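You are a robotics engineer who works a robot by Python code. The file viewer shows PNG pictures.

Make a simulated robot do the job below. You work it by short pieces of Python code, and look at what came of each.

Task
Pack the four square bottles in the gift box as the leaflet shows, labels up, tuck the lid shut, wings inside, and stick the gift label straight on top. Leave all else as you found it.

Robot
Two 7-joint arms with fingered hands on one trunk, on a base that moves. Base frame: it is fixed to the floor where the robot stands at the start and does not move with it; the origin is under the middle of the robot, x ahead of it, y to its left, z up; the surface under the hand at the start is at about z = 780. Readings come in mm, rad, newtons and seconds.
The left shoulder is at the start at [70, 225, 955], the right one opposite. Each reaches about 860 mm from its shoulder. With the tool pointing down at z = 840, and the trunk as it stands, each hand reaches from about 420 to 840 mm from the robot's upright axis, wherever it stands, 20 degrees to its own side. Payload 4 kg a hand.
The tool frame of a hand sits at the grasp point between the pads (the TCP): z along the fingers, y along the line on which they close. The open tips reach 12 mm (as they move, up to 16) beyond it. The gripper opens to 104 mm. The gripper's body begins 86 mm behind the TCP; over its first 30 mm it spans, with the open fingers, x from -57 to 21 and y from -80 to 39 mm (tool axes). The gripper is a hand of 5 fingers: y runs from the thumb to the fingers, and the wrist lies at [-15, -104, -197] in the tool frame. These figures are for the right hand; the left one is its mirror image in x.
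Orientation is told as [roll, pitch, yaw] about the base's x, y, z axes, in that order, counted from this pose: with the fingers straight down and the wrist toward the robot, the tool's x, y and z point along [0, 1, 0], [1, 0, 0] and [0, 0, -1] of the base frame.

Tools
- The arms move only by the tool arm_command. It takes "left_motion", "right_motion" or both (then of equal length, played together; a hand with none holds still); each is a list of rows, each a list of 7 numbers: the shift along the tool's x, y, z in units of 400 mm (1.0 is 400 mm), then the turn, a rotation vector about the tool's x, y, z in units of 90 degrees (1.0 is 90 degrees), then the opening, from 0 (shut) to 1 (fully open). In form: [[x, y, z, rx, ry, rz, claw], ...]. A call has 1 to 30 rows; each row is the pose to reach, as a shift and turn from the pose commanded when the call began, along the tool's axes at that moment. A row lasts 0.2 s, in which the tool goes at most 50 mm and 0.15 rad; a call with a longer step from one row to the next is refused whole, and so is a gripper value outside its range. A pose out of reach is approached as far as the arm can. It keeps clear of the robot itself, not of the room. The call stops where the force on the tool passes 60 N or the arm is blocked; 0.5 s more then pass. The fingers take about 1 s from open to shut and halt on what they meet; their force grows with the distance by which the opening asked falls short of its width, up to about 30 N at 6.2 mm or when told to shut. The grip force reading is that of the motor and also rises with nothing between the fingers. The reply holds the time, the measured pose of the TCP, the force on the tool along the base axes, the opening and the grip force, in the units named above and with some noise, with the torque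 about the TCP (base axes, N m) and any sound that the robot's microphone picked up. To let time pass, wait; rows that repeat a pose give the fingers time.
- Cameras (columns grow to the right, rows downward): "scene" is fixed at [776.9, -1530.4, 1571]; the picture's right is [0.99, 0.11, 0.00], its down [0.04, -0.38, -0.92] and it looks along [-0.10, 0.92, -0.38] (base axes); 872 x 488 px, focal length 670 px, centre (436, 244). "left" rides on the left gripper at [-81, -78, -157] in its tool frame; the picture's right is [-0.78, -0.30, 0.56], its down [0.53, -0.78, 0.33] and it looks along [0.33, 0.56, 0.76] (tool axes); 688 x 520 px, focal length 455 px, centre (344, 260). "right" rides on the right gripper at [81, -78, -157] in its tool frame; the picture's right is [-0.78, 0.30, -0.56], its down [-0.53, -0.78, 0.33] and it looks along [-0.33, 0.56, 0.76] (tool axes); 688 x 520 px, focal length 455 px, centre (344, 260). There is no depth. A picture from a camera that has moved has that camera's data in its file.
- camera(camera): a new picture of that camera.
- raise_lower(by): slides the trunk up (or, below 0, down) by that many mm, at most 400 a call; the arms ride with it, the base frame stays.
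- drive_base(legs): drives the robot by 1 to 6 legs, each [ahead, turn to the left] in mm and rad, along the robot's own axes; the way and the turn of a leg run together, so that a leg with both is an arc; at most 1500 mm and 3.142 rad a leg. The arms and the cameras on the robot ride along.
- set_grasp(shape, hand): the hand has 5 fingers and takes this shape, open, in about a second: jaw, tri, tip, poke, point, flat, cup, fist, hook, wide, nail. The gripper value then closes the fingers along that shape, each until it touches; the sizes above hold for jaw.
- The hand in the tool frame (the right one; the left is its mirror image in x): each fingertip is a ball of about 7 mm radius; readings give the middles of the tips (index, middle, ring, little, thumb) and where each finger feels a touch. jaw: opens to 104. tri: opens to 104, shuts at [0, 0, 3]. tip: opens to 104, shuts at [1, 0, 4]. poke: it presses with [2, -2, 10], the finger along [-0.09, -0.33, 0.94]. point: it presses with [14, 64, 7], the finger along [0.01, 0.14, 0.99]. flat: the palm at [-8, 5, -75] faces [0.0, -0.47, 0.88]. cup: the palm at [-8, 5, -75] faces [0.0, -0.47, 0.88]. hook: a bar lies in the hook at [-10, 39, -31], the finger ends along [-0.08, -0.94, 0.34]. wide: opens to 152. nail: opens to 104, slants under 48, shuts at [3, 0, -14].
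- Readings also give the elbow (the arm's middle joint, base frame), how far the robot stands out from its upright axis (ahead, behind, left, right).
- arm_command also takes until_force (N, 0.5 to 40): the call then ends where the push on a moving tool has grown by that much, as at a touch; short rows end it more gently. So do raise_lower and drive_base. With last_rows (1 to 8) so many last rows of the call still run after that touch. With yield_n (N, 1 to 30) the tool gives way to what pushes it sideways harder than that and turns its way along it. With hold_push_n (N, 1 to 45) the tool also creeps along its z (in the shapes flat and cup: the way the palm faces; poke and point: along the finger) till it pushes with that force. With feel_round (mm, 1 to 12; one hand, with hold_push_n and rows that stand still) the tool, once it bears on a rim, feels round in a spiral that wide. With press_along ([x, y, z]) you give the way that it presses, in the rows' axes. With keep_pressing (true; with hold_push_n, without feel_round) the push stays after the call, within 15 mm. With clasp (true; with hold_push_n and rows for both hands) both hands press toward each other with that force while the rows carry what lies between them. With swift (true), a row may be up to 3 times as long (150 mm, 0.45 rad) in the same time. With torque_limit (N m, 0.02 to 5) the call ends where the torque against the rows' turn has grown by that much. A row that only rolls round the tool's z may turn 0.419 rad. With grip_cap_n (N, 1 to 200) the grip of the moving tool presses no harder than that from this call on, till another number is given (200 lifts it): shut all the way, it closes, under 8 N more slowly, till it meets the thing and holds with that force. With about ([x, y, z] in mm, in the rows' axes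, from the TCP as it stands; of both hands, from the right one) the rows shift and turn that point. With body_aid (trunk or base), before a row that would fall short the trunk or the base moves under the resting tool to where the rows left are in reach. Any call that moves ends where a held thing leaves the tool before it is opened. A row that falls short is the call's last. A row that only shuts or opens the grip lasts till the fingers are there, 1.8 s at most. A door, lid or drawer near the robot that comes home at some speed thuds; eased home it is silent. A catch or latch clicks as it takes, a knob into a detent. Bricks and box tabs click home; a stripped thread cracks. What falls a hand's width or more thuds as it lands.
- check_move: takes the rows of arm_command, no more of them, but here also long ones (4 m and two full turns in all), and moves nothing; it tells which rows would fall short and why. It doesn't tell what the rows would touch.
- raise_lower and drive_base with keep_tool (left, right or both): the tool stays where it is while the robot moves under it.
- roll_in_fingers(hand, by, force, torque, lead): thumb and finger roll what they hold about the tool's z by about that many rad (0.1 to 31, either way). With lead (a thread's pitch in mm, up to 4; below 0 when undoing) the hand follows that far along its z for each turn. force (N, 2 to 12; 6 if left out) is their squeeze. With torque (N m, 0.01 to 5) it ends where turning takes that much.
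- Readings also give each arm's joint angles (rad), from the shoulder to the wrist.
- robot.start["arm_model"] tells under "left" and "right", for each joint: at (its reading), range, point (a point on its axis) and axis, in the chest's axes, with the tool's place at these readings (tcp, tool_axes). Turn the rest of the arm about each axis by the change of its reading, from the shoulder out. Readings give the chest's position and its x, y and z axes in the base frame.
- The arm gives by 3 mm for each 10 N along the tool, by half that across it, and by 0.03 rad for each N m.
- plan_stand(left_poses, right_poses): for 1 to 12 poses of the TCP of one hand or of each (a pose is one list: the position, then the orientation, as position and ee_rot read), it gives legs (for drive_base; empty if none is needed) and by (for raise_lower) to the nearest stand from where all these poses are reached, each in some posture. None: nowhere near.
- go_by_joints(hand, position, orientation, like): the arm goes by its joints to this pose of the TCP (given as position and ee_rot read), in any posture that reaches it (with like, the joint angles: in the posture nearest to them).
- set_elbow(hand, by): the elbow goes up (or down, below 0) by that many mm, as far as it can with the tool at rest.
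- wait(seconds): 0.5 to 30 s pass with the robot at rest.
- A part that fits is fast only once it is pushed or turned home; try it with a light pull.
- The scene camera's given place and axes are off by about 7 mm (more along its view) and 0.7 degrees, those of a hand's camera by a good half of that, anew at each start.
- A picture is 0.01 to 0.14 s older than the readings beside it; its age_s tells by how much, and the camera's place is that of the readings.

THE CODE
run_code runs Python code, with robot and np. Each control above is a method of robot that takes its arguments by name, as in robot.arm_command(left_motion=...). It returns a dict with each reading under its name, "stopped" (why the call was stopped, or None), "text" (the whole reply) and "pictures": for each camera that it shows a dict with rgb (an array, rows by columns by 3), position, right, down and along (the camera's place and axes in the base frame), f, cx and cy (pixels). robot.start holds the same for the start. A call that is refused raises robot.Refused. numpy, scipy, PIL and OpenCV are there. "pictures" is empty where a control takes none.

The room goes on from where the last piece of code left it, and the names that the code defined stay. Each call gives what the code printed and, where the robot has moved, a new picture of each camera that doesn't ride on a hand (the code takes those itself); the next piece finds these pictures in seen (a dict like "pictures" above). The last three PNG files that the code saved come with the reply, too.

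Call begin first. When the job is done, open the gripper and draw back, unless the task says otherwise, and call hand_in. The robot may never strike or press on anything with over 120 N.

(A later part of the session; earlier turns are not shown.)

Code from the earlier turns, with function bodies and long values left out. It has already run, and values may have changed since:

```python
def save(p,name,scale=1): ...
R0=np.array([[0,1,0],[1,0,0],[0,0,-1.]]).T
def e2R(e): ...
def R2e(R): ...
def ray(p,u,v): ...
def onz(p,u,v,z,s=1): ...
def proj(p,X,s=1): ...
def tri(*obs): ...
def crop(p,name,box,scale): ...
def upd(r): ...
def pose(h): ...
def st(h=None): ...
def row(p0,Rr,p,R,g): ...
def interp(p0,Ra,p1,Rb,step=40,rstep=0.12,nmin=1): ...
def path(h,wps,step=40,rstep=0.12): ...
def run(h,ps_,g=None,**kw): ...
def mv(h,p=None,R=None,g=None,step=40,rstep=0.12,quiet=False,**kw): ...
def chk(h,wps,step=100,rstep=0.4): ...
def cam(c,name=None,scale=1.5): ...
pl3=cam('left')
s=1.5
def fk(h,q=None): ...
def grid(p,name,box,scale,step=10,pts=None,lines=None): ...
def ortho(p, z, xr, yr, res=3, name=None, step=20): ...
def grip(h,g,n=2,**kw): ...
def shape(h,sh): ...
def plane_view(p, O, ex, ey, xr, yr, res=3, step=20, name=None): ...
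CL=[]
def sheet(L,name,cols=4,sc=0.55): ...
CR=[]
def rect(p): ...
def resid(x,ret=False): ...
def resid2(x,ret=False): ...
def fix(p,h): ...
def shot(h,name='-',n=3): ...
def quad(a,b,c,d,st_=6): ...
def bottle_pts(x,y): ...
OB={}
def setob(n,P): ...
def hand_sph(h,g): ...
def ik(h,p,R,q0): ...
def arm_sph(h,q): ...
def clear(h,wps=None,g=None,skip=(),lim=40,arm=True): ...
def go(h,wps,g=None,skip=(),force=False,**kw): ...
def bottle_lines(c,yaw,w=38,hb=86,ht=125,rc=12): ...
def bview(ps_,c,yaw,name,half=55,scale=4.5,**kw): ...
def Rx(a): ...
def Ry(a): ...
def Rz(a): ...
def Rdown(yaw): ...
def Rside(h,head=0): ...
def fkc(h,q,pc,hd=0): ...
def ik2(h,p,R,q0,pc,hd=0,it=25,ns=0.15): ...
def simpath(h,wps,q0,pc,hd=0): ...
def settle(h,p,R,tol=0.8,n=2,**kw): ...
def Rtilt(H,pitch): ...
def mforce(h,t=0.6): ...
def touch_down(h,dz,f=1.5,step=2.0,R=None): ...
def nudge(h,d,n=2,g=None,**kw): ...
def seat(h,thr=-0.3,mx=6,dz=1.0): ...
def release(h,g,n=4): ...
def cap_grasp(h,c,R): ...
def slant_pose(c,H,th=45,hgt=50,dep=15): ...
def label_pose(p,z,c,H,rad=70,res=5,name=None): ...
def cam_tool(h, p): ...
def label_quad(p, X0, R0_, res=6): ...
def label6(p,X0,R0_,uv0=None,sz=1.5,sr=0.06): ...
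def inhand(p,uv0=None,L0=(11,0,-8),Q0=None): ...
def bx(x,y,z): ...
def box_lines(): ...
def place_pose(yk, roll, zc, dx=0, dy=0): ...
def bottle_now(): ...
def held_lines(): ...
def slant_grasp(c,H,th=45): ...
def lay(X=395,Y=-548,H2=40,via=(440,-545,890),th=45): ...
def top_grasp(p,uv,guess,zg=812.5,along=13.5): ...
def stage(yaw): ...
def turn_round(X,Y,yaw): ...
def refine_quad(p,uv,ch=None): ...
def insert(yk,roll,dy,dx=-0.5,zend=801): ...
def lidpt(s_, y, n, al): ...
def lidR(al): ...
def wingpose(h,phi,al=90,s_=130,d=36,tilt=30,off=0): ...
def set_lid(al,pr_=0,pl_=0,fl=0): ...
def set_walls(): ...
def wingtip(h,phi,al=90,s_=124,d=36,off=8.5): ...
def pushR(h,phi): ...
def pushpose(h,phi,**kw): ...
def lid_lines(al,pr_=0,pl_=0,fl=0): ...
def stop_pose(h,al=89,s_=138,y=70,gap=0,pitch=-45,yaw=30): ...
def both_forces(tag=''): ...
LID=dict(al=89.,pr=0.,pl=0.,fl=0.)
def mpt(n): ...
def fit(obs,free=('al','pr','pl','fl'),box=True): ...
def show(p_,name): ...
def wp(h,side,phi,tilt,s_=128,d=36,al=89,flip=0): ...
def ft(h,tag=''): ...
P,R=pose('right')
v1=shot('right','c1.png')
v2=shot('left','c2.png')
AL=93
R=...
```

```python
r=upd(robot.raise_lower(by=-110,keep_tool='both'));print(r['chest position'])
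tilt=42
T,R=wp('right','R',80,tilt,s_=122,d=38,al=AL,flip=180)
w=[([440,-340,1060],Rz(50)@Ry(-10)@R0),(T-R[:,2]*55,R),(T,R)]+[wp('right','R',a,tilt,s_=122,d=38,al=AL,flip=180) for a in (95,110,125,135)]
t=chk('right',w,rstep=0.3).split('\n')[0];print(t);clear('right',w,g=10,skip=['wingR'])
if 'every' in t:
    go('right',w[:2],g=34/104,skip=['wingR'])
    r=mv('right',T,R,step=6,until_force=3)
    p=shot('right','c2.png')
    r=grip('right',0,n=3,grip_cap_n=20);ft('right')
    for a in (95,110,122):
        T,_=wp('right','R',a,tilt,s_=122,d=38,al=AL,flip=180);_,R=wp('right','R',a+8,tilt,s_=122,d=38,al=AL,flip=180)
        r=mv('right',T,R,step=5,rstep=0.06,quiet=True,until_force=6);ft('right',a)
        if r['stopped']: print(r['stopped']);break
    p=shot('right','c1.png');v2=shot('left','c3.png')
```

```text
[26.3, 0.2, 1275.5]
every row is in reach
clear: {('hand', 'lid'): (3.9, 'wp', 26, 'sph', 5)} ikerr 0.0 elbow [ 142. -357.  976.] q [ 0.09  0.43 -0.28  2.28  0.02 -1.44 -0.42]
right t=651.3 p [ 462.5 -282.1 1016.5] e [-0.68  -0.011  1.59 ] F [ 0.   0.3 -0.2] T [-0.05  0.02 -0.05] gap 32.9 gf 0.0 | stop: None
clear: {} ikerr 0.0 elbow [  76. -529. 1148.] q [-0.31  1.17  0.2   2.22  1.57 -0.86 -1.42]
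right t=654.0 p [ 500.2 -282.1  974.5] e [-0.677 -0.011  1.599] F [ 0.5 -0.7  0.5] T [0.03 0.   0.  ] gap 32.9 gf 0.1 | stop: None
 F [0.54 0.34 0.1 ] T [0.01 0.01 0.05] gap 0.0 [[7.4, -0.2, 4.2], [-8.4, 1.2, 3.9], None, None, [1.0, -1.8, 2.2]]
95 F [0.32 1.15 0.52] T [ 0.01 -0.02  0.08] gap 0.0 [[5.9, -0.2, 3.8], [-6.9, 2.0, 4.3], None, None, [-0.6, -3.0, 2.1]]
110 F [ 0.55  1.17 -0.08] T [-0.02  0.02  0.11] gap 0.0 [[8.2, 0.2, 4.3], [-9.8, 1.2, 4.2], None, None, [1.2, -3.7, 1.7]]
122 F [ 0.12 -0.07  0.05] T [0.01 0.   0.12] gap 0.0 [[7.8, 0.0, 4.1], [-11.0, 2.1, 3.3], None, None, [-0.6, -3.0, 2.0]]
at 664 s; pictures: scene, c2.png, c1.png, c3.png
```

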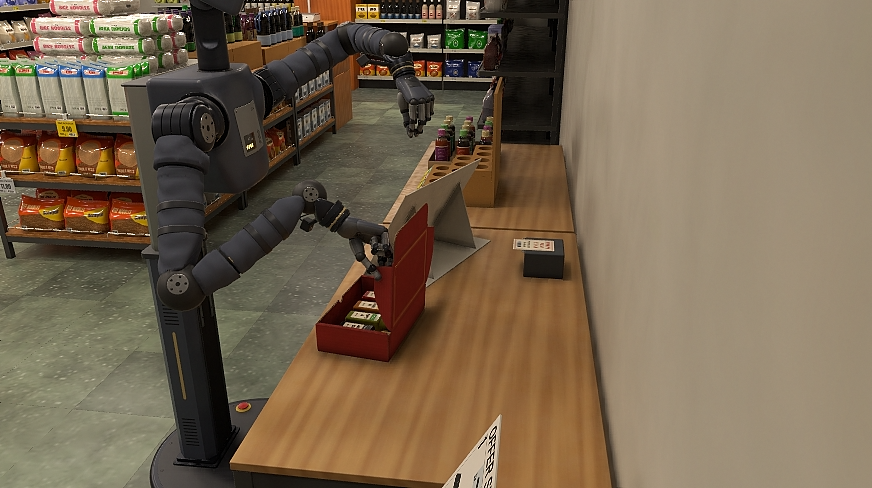

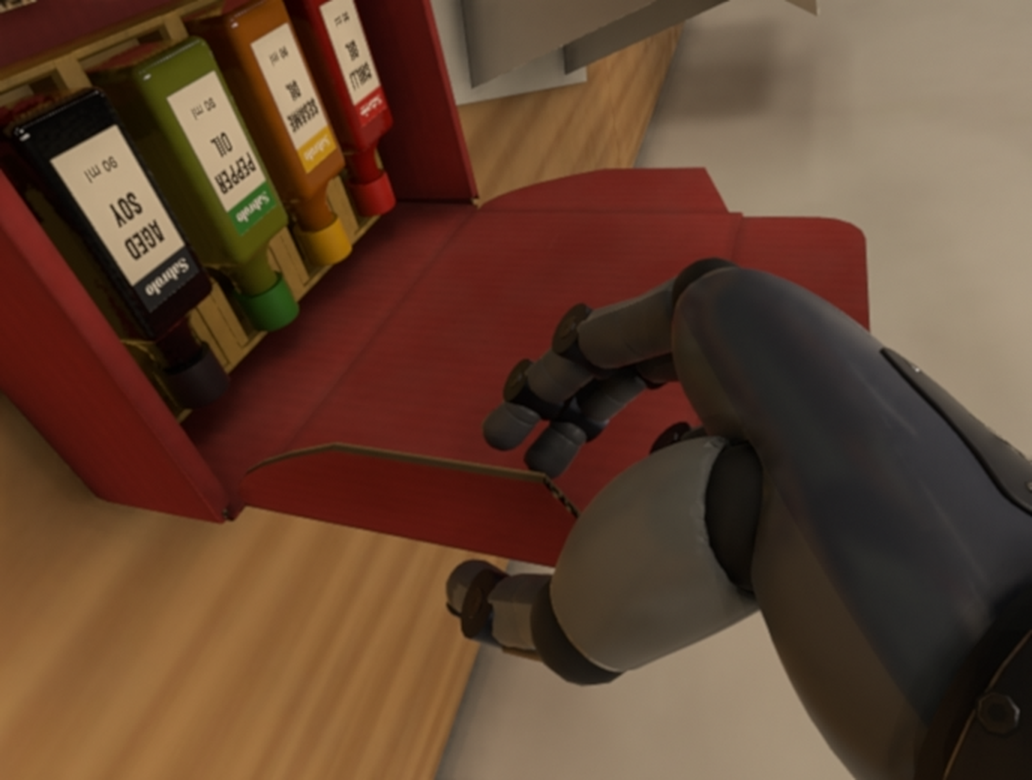

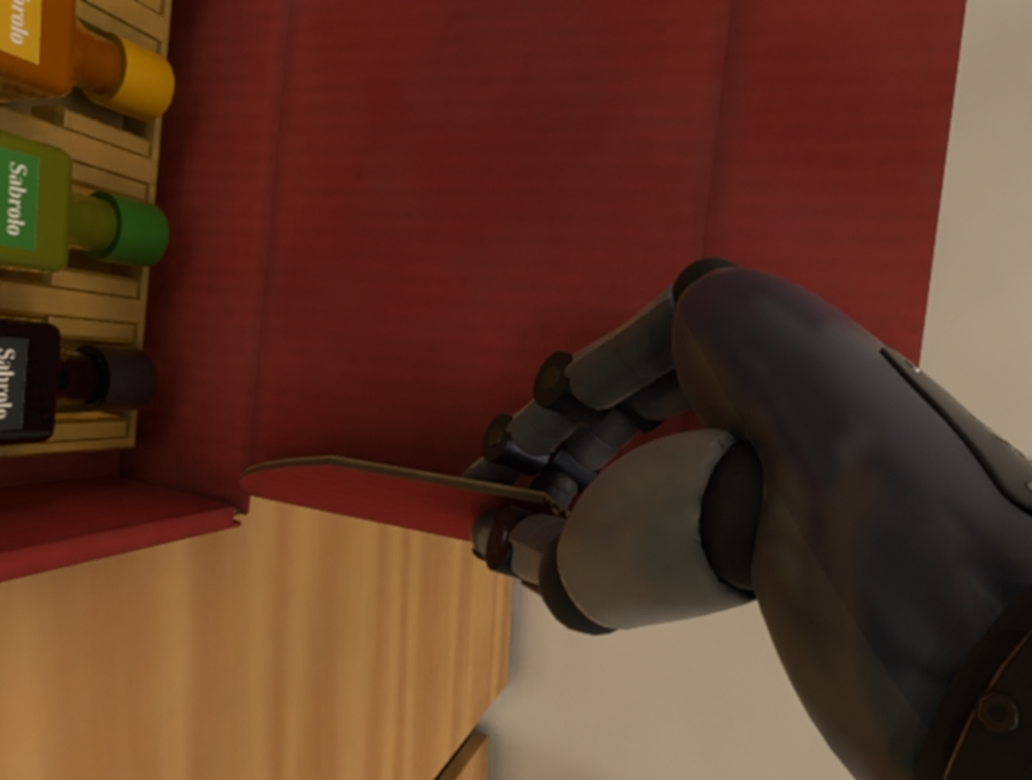

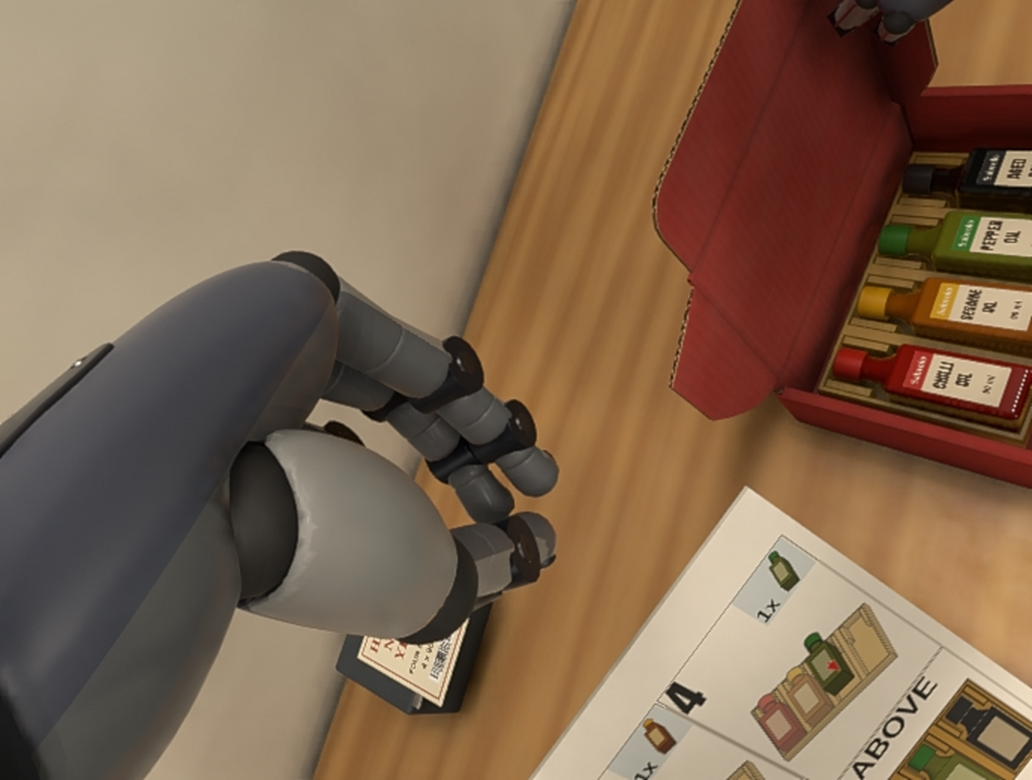

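```python
upd(robot.wait(seconds=2))
for a in (112,100):
    T,R=wp('right','R',a,tilt,s_=122,d=38,al=AL,flip=180)
    r=mv('right',T,R,step=5,rstep=0.06,quiet=True);ft('right',a)
release('right',40/104,n=2)
P,R=pose('right');mv('right',P-R[:,2]*55,None,step=12)
upd(robot.wait(seconds=0.5));v1=shot('right','c1.png')
```

```text
112 F [-0.79 -1.13  2.36] T [0.03 0.01 0.01] gap 0.0 [[7.4, -0.3, 3.8], [-11.1, -0.4, 3.2], None, None, [-0.7, -3.2, 2.2]]
100 F [-0.91 -0.52  1.74] T [ 0.   -0.03 -0.04] gap 0.0 [[9.3, -0.2, 3.5], [-9.0, 0.8, 2.8], None, None, [-0.7, -3.2, 2.8]]
right t=673.1 p [ 466.9 -256.4 1015.5] e [-0.679  0.004  1.246] F [ 0.   0.5 -0.1] T [-0.03  0.01 -0.02] gap 39.2 gf 0.0 | stop: None
at 674 s; pictures: scene, c1.png
```

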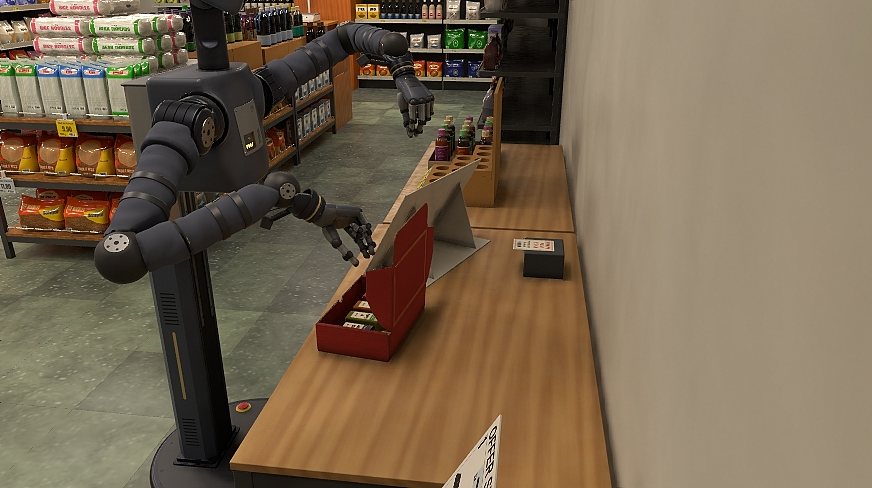

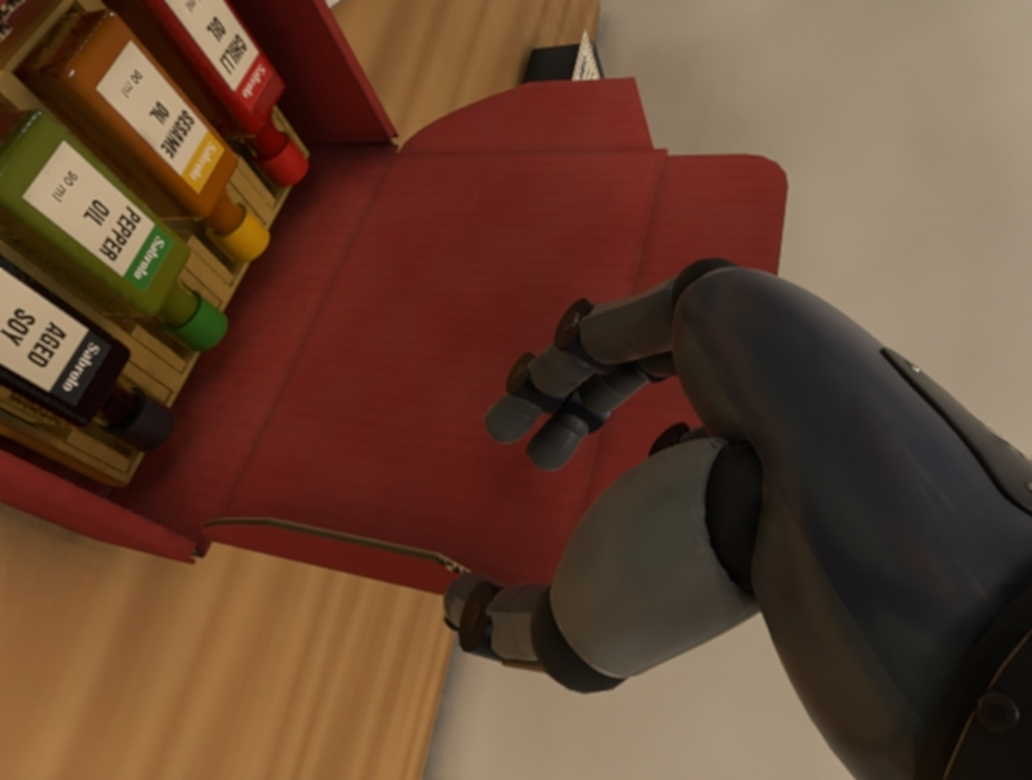

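```python
go('right',[([440,-340,1060],Rz(50)@Ry(-10)@R0),([430,-330,1060],e2R([0.25,0.0,0.25]))],g=1.0)
go('left',[([460,-80,1130],Rz(-65)@Ry(-5)@R0)])
upd(robot.wait(seconds=0.5));v1=shot('right','c1.png');v2=shot('left','c2.png')
```

```text
right t=676.5 p [ 429.1 -330.8 1061.3] e [0.252 0.003 0.25 ] F [ 0.1 -0.3  0.3] T [-0.01 -0.01 -0.02] gap 96.1 gf 0.0 | stop: None
clear: {} ikerr 0.0 elbow [  73. -530. 1149.] q [-0.32  1.16  0.49  2.24  1.4  -1.24  0.3 ]
left t=678.9 p [ 460.   -80.6 1129.6] e [ 0.    -0.089 -1.134] F [ 0.2 -0.1 -0.2] T [ 0.03 -0.01 -0.03] gap 2.5 gf 0.0 | stop: None
clear: {} ikerr 0.0 elbow [ 384.  333. 1399.] q [ 2.    0.39 -1.89  2.    1.46 -0.63  0.63]
at 680 s; pictures: scene, c1.png, c2.png
```

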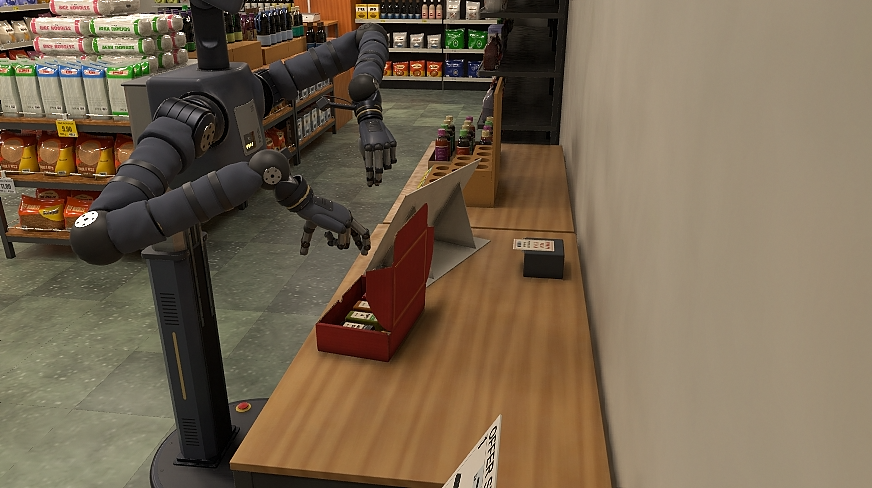

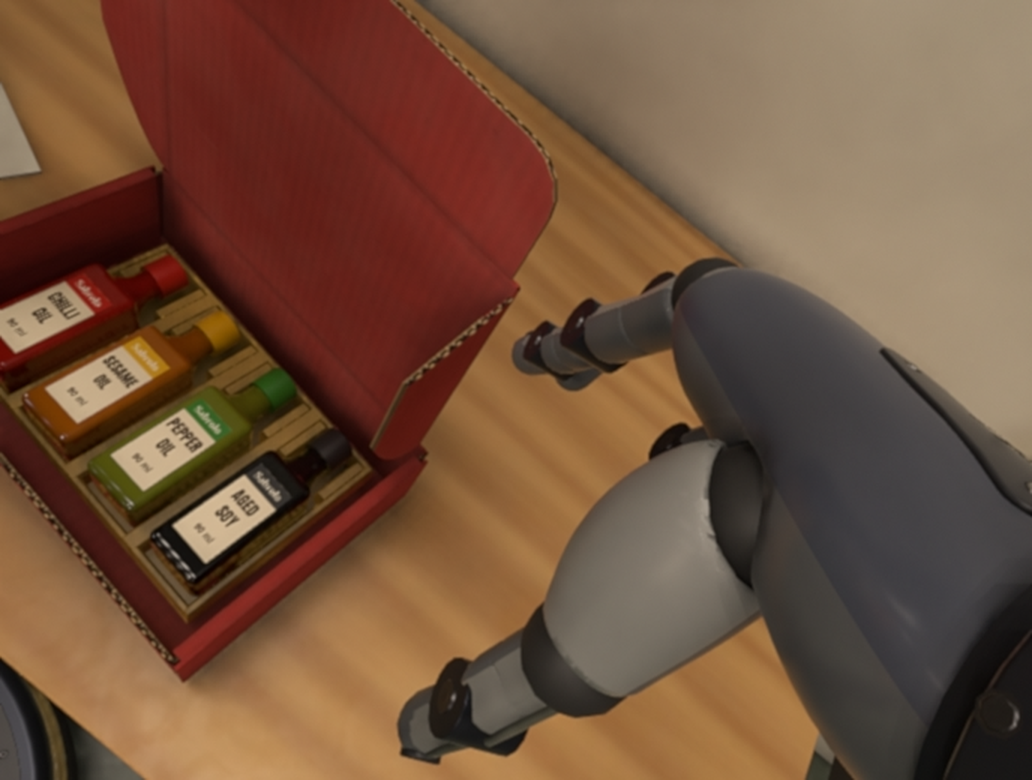

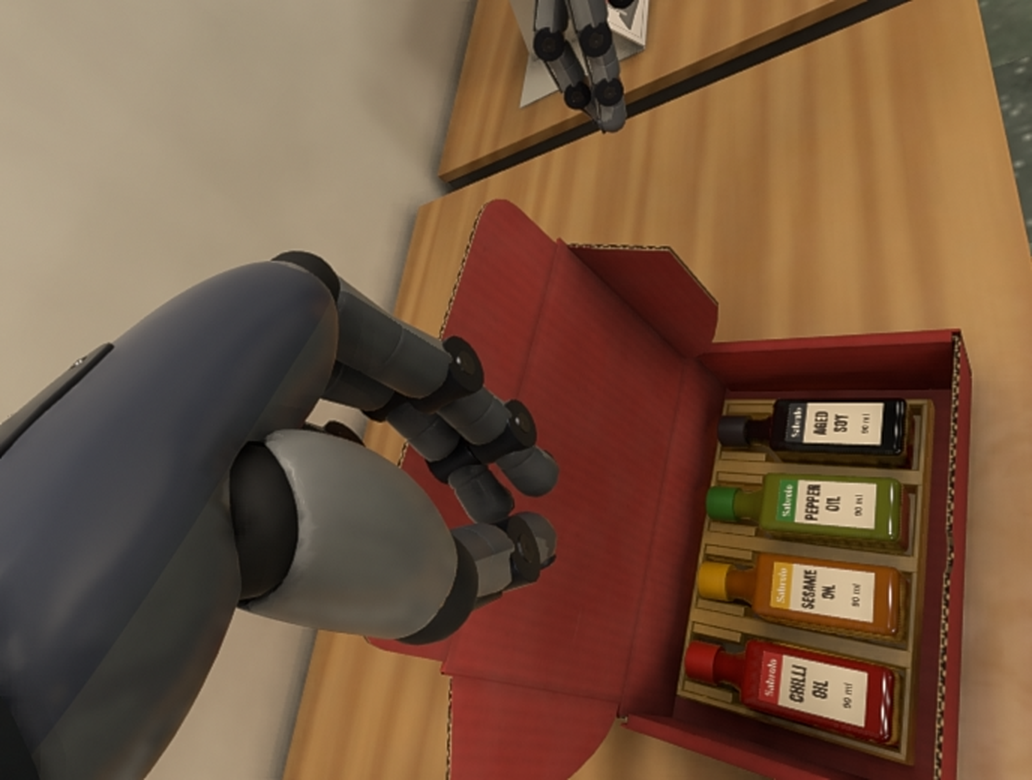

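```python
LID['pr']=92
fit([(v1,'rimBR',428,461),(v1,'rimBL',153,167),(v1,'lidTR',519,289),(v1,'wingTR',406,382),(v1,'wingBR',372,447),(v2,'rimFR',960,329),(v2,'rimBL',618,722),(v2,'lidTR',560,239),(v2,'lidTL',441,674),(v2,'wingTR',670,247),(v2,'wingBR',718,303),(v2,'flapCR',497,200)],free=('al','pr','fl'))
AL=LID['al']
print('easel top corner check',tri((v2 if False else CL[1],735-378,73,0.55),(pl3,689,139,s),(CR[1],590-378,190,0.55)))
for h,tl in (('right',(25,35,45)),('left',(0,10,20))):
    for t in tl:
        T,R=wp(h,'L',0,t,s_=126,d=38,al=AL);Hs=hand_sph(h,30);out=[]
        for a in (0,20,45,90,128):
            T,R=wp(h,'L',a,t,s_=126,d=38,al=AL);X=T+Hs[:,:3]@R.T
            out.append([round(float((OB[n].query(X)[0]-Hs[:,3]).min())) for n in ('easel','lid')])
        print(h,t,out)
```

```text
{'c': array([ 471.854, -149.06 ]), 'yaw': np.float64(-9.90029293740881)} {'al': 94.4, 'pr': 91.4, 'pl': 0.0, 'fl': 4.9} res [1.8 0.8 2.  2.7 2.9 4.1 3.5 1.8 0.3 3.  1.5 1.1]
easel top corner check (array([ 511.389,   74.724, 1043.594]), [1.7, 1.9, 2.0])
right 25 [[25, 21], [41, 21], [50, 21], [66, 18], [100, 3]]
right 35 [[-1, 30], [29, 30], [33, 29], [64, 25], [103, 8]]
right 45 [[-14, 30], [10, 30], [18, 30], [65, 29], [105, 8]]
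left 0 [[62, 27], [65, 25], [53, 22], [67, 10], [96, -14]]
left 10 [[47, 30], [47, 30], [36, 30], [65, 24], [97, -5]]
left 20 [[35, 30], [29, 30], [20, 30], [64, 29], [99, 4]]
at 680 s; pictures: none, as the robot has not moved
```

```python
go('left',[([520,120,1220],Rz(-50)@R0),([450,400,1250],Rz(-10)@R0)])
def tl(a): return 20+22*np.clip((a-20)/80,0,1)
def LW(a,lead=0): return wp('right','L',a,tl(a),s_=125,d=39,al=AL)[0],wp('right','L',a+lead,tl(a),s_=125,d=39,al=AL)[1]
T,R=LW(0)
w=[([480,-200,1160],Rz(0)@R0),([560,-20,1130],Rz(-10)@R0),(T-R[:,2]*55,R),(T,R)]+[LW(a) for a in (20,45,70,90,110,132)]
print(chk('right',w,rstep=0.3).split('\n')[0]);clear('right',w[:4],g=34,skip=['wingL'],lim=60);clear('right',w,g=5,skip=['wingL'],lim=60)
```

```text
left t=685.7 p [ 449.5  399.4 1252.7] e [ 0.004 -0.003 -0.175] F [0.1 0.  0.8] T [-0.02  0.01  0.04] gap 2.5 gf 0.0 | stop: None
clear: {} ikerr 0.0 elbow [ 116.  555. 1286.] q [ 2.4   1.56 -1.8   2.03  1.65 -1.49  0.32]
every row is in reach
clear: {('hand', 'lid'): (17.2, 'wp', 18, 'sph', 13), ('hand', 'easel'): (35.8, 'wp', 18, 'sph', 24)} ikerr 171.0 elbow [ 362. -391. 1378.] q [-1.15  2.57  0.97  2.03  1.1  -1.11  1.61]
clear: {('hand', 'lid'): (9.4, 'wp', 40, 'sph', 22), ('hand', 'easel'): (35.8, 'wp', 18, 'sph', 24), ('arm', 'lid'): (40.5, 'wp', 40, 'sph', 23)} ikerr 171.0 elbow [ 362. -396. 1371.] q [-1.15  2.57  0.52  1.86 -2.44 -0.38  3.  ]
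at 686 s; pictures: scene
```

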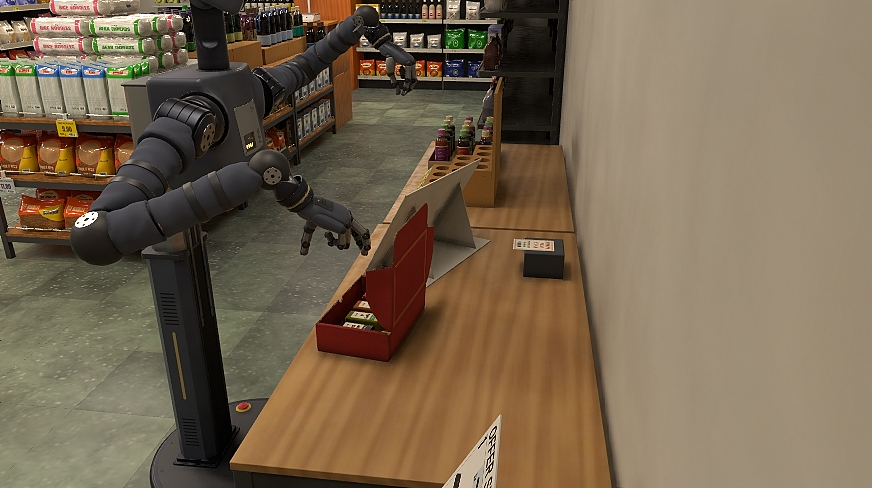

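```python
r=upd(robot.set_elbow(hand='right',by=140));print(r['right_elbow'],r['right_joint angles'])
clear('right',w,g=5,skip=['wingL'],lim=60)
go('right',w[:3],g=34/104,skip=['wingL'],step=30)
upd(robot.wait(seconds=0.5));p=shot('right');show(p,'c1.png')
```

```text
[64.3, -552.3, 1245.9] [-1.122, 1.401, 1.08, 2.241, 1.527, -0.897, 0.335]
clear: {('hand', 'lid'): (9.4, 'wp', 40, 'sph', 22), ('hand', 'easel'): (35.8, 'wp', 18, 'sph', 24), ('arm', 'lid'): (40.9, 'wp', 40, 'sph', 23)} ikerr 171.3 elbow [ 361. -396. 1371.] q [-1.15  2.57  0.52  1.86 -2.44 -0.39  3.  ]
right t=696.1 p [ 592.4   15.3 1024.7] e [-0.358  0.072 -0.174] F [-0.1 -0.7  0.7] T [ 0.    0.   -0.04] gap 33.1 gf 0.0 | stop: None
clear: {('hand', 'lid'): (37.4, 'wp', 0, 'sph', 13)} ikerr 0.0 elbow [ 424. -213. 1240.] q [ 1.45  0.03 -1.59  1.37  0.85 -1.78  1.33]
at 697 s; pictures: scene, c1.png
```

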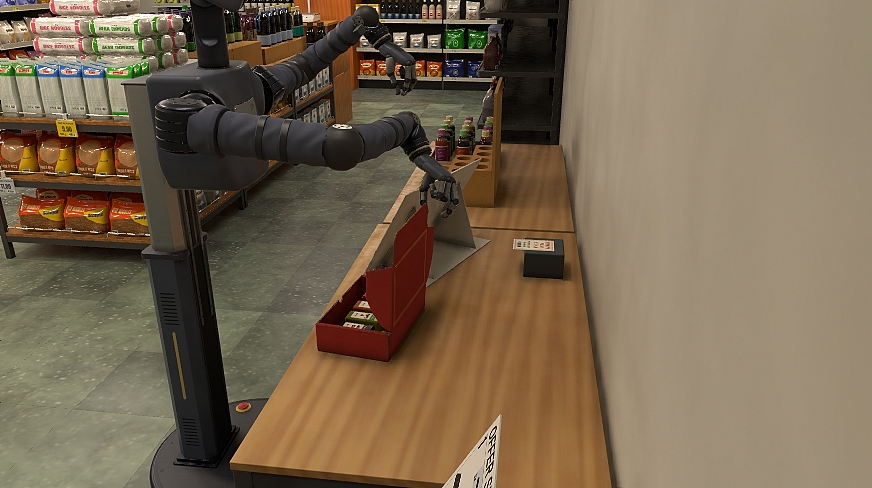

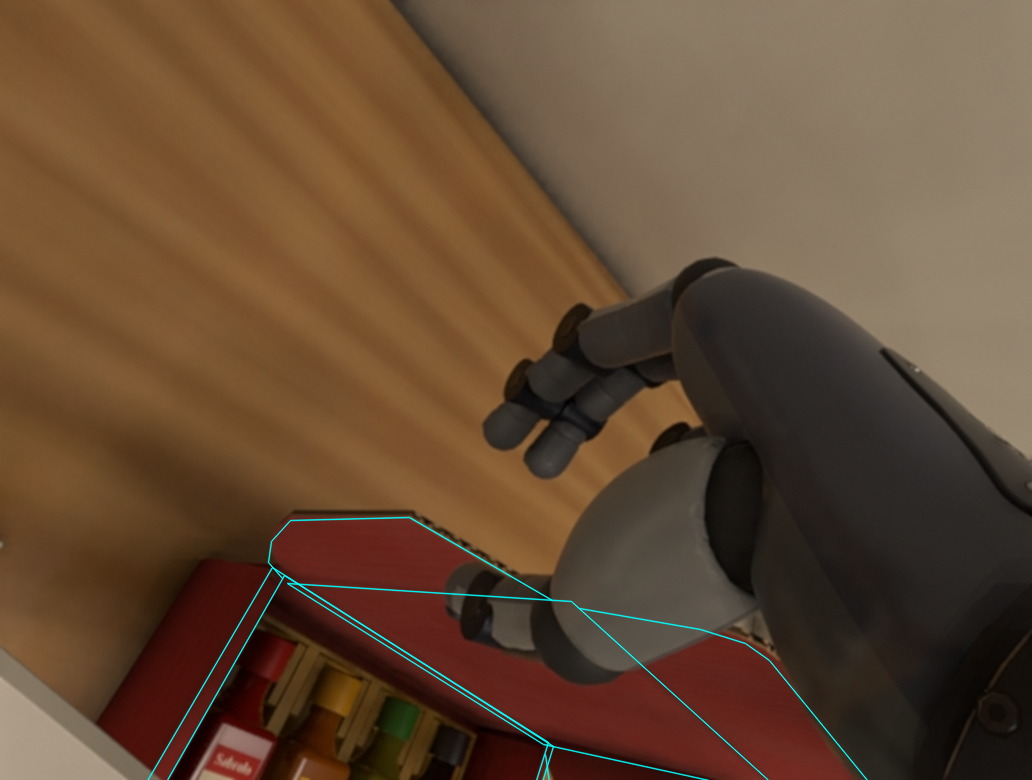

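```python
T,R=LW(0)
print(chk('right',[(T,R)]+[LW(a,8) for a in (20,45,70,90,110,124)],rstep=0.3).split('\n')[0])
r=mv('right',T,R,step=6,until_force=3);clear('right',skip=['wingL'])
if not r['stopped']:
    r=grip('right',0,n=3,grip_cap_n=20);ft('right')
    for a,ld in ((12,8),(30,8),(50,8),(70,8),(90,8),(108,8),(124,8)):
        r=mv('right',*LW(a,ld),step=5,rstep=0.06,quiet=True,until_force=6);ft('right',a)
        if r['stopped']: print(r['stopped']);break
    clear('right',skip=['wingL'])
p=shot('right','c1.png');ps=cam('scene','-');crop(ps,'c3.png',(300,150,530,380),4)
```

```text
every row is in reach
right t=699.4 p [585.9  -5.  972.2] e [-0.348  0.081 -0.172] F [ 0.1  0.3 -0.5] T [ 0.01 -0.01 -0.01] gap 33.1 gf 0.1 | stop: None
clear: {('hand', 'lid'): (17.0, 'wp', 0, 'sph', 13), ('hand', 'easel'): (33.8, 'wp', 0, 'sph', 24)} ikerr 0.0 elbow [ 420. -234. 1210.] q [ 1.37  0.09 -1.63  1.42  0.79 -1.73  1.38]
 F [ 0.1  -1.    0.44] T [-0.02  0.01 -0.03] gap 0.1 [[9.3, 0.6, 3.5], [-6.8, 1.9, 2.7], None, None, [1.1, -1.2, 3.2]]
12 F [ 0.14  0.65 -3.69] T [ 0.05 -0.03 -0.01] gap 0.1 [[10.3, 3.5, 4.7], [-5.8, 0.8, 1.9], None, None, [2.3, -1.0, 3.5]]
30 F [ 1.    1.45 -3.19] T [-0.02 -0.05 -0.1 ] gap 0.1 [[9.9, 3.5, 4.2], [-7.7, 1.2, 3.1], None, None, [2.4, -1.0, 3.2]]
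50 F [-0.11  0.44 -3.28] T [ 0.07  0.   -0.11] gap 0.1 [[10.7, 2.1, 5.2], [-9.9, 2.0, 4.2], None, None, [-0.8, -1.0, 3.0]]
70 F [-0.34  0.5  -2.93] T [ 0.11  0.05 -0.11] gap 0.1 [[10.0, 1.4, 3.7], [-8.3, 0.9, 4.0], None, None, [-0.8, -1.4, 3.0]]
90 F [-0.93 -0.49 -0.62] T [ 0.12  0.1  -0.16] gap 0.1 [[13.8, -0.1, 3.9], [-7.7, 0.1, 3.1], None, None, [1.3, -3.9, 4.3]]
108 F [-0.14 -0.98  0.21] T [ 0.1   0.04 -0.14] gap 0.1 [[13.3, 0.7, 4.4], [-9.7, -1.6, 2.2], None, None, [0.6, -3.6, 3.9]]
124 F [ 0.62  0.95 -3.02] T [ 0.05  0.07 -0.04] gap 0.1 [[7.1, 3.0, 4.8], [-7.5, 1.7, 2.6], None, None, [-1.7, -2.4, 3.7]]
clear: {('hand', 'lid'): (11.3, 'wp', 0, 'sph', 22), ('arm', 'lid'): (25.7, 'wp', 0, 'sph', 23)} ikerr 0.0 elbow [ 376. -382. 1360.] q [ 1.91  0.53 -2.55  1.76  0.54  0.4   0.05]
at 718 s; pictures: scene, c1.png, c3.png
```

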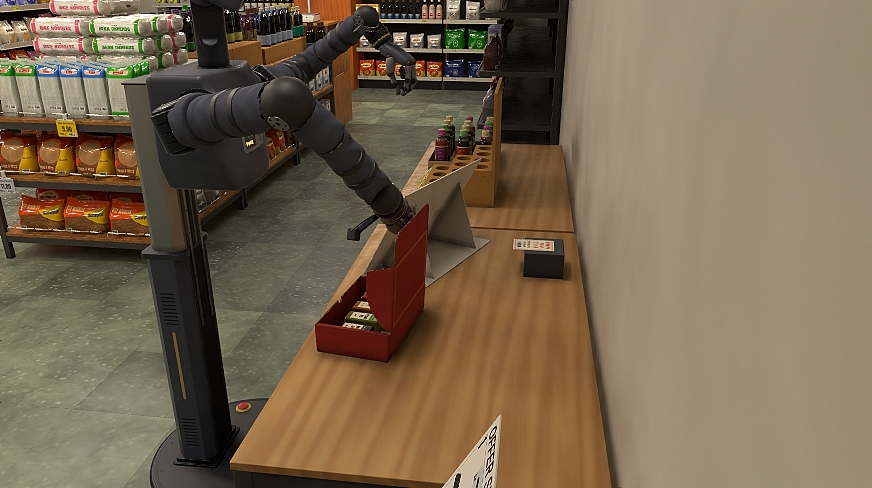

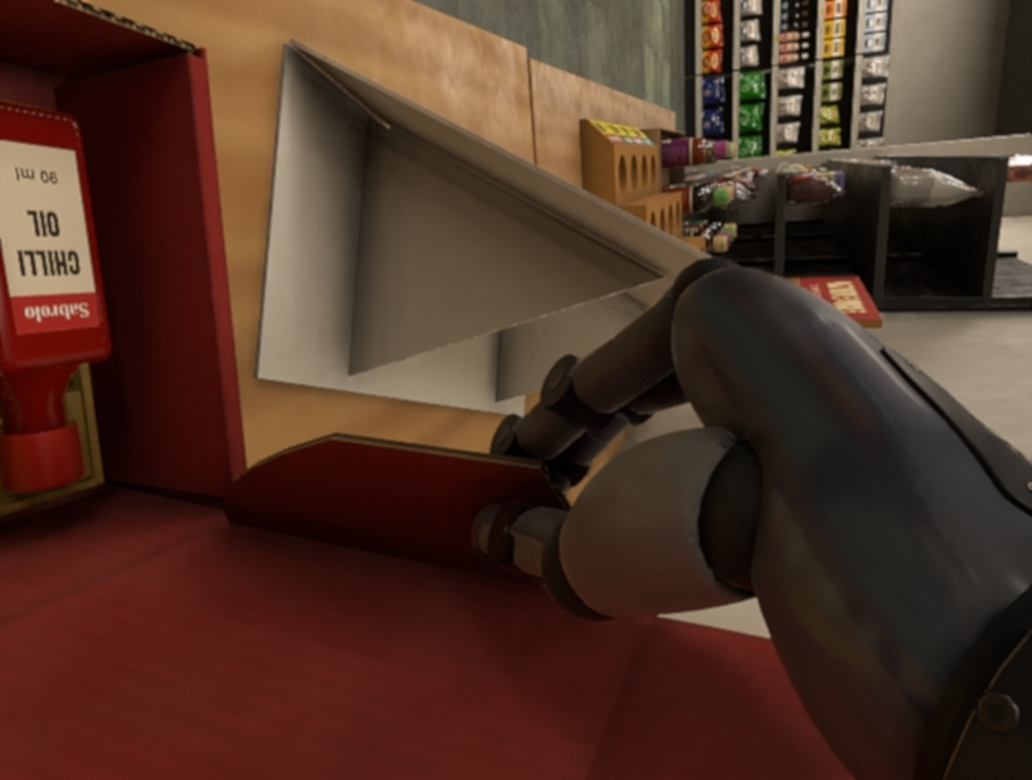

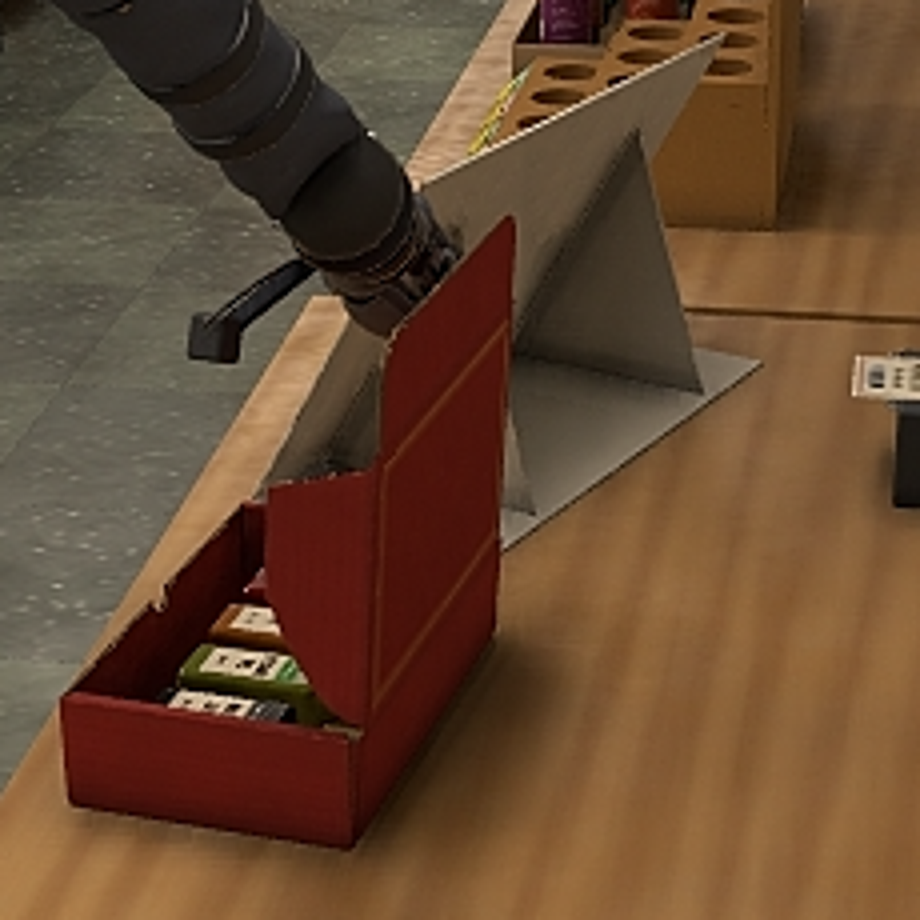

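```python
upd(robot.wait(seconds=2))
for a in (114,102):
    r=mv('right',*LW(a),step=5,rstep=0.06,quiet=True);ft('right',a)
release('right',36/104,n=2)
P,R=pose('right');mv('right',P-R[:,2]*55,None,step=12)
w=[([440,-150,1060],Rz(60)@Ry(-15)@R0),([430,-260,1080],Rz(35)@R0),([430,-330,1060],e2R([0.25,0.0,0.25]))]
print(chk('right',w,rstep=0.2).split('\n')[0]);clear('right',w)
```

```text
114 F [ 0.88  0.92 -4.37] T [0.08 0.07 0.  ] gap 0.1 [[5.9, 2.3, 3.6], [-10.2, 1.2, 3.0], None, None, [-1.9, -1.1, 2.7]]
102 F [ 0.02  0.13 -4.42] T [ 0.02  0.02 -0.02] gap 0.1 [[6.8, 2.1, 4.3], [-9.9, 1.8, 3.3], None, None, [-3.0, -0.6, 3.0]]
right t=727.8 p [ 506.5  -46.2 1022.5] e [-0.656 -0.018  1.613] F [ 0.3 -0.3  0. ] T [-0.02  0.04 -0.01] gap 35.7 gf 0.1 | stop: None
every row is in reach
clear: {} ikerr 0.0 elbow [  65. -552. 1248.] q [ 2.08  1.75 -2.14  2.24  1.51 -0.89  0.33]
at 728 s; pictures: scene
```

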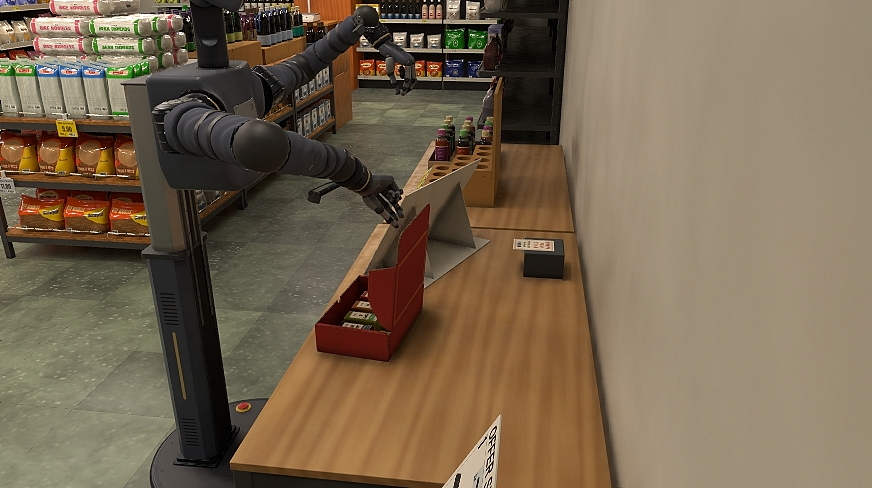

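```python
go('right',w,g=1.0)
go('left',[([520,120,1220],Rz(-50)@R0),([450,-60,1140],Rz(-55)@Ry(-5)@R0)])
upd(robot.wait(seconds=0.5));v1=shot('right','c1.png');v2=shot('left','c2.png')
```

```text
right t=731.4 p [ 429.2 -330.  1060.6] e [ 0.245 -0.004  0.245] F [ 0.4 -0.6  0.3] T [ 0.02  0.01 -0.01] gap 103.3 gf 0.1 | stop: None
clear: {} ikerr 0.0 elbow [  63. -554. 1249.] q [ 2.    1.75 -2.05  2.25  1.51 -0.89  0.35]
left t=734.8 p [ 447.1  -57.  1139.3] e [-0.006 -0.086 -0.955] F [0.4 1.  0.4] T [0.01 0.01 0.02] gap 2.5 gf 0.1 | stop: None
clear: {} ikerr 0.0 elbow [ 375.  349. 1405.] q [ 2.02  0.44 -1.86  2.13  1.28 -0.76  0.95]
at 735 s; pictures: scene, c1.png, c2.png
```

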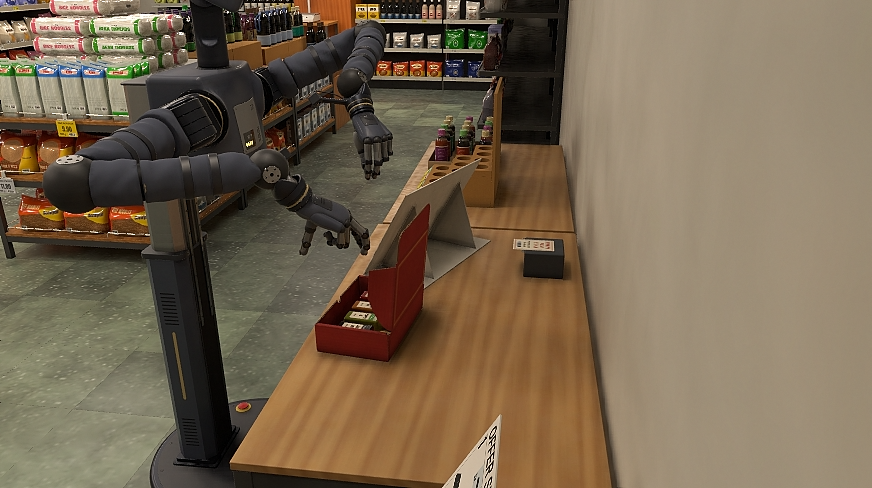

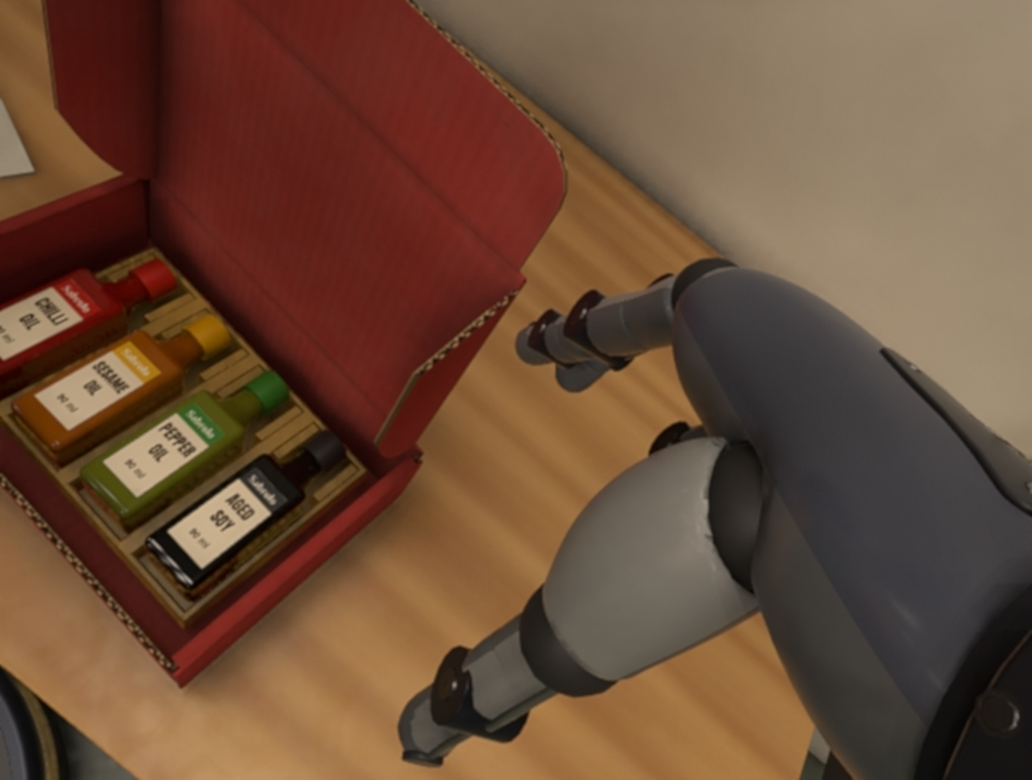

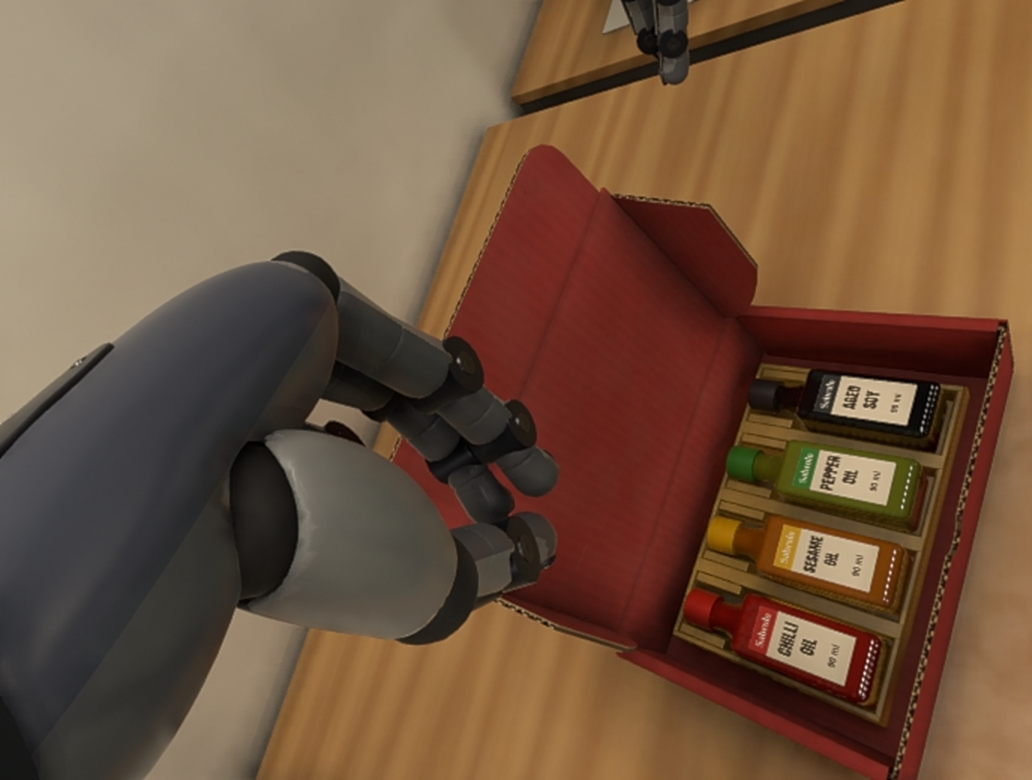

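```python
LID['pl']=92
fit([(v1,'rimBR',422,461),(v1,'lidTR',526,281),(v1,'wingTR',416,374),(v1,'wingBR',376,443),(v1,'wingBL',55,107),(v2,'rimFR',1007,320),(v2,'rimBL',618,656),(v2,'lidTR',604,188),(v2,'wingTR',709,206),(v2,'wingBR',758,267),(v2,'flapCR',543,145),(v2,'wingTL',560,630),(v2,'wingBL',632,648)])
show(v1,'c1.png');show(v2,'c2.png')
```

```text
{'c': array([ 467.866, -149.196]), 'yaw': np.float64(-8.382091766254504)} {'al': 97.4, 'pr': 91.8, 'pl': 91.3, 'fl': 5.3} res [1.9 1.7 1.3 2.7 5.  3.9 0.5 2.  2.1 0.6 0.5 3.1 1.5]
at 735 s; pictures: c1.png, c2.png
```

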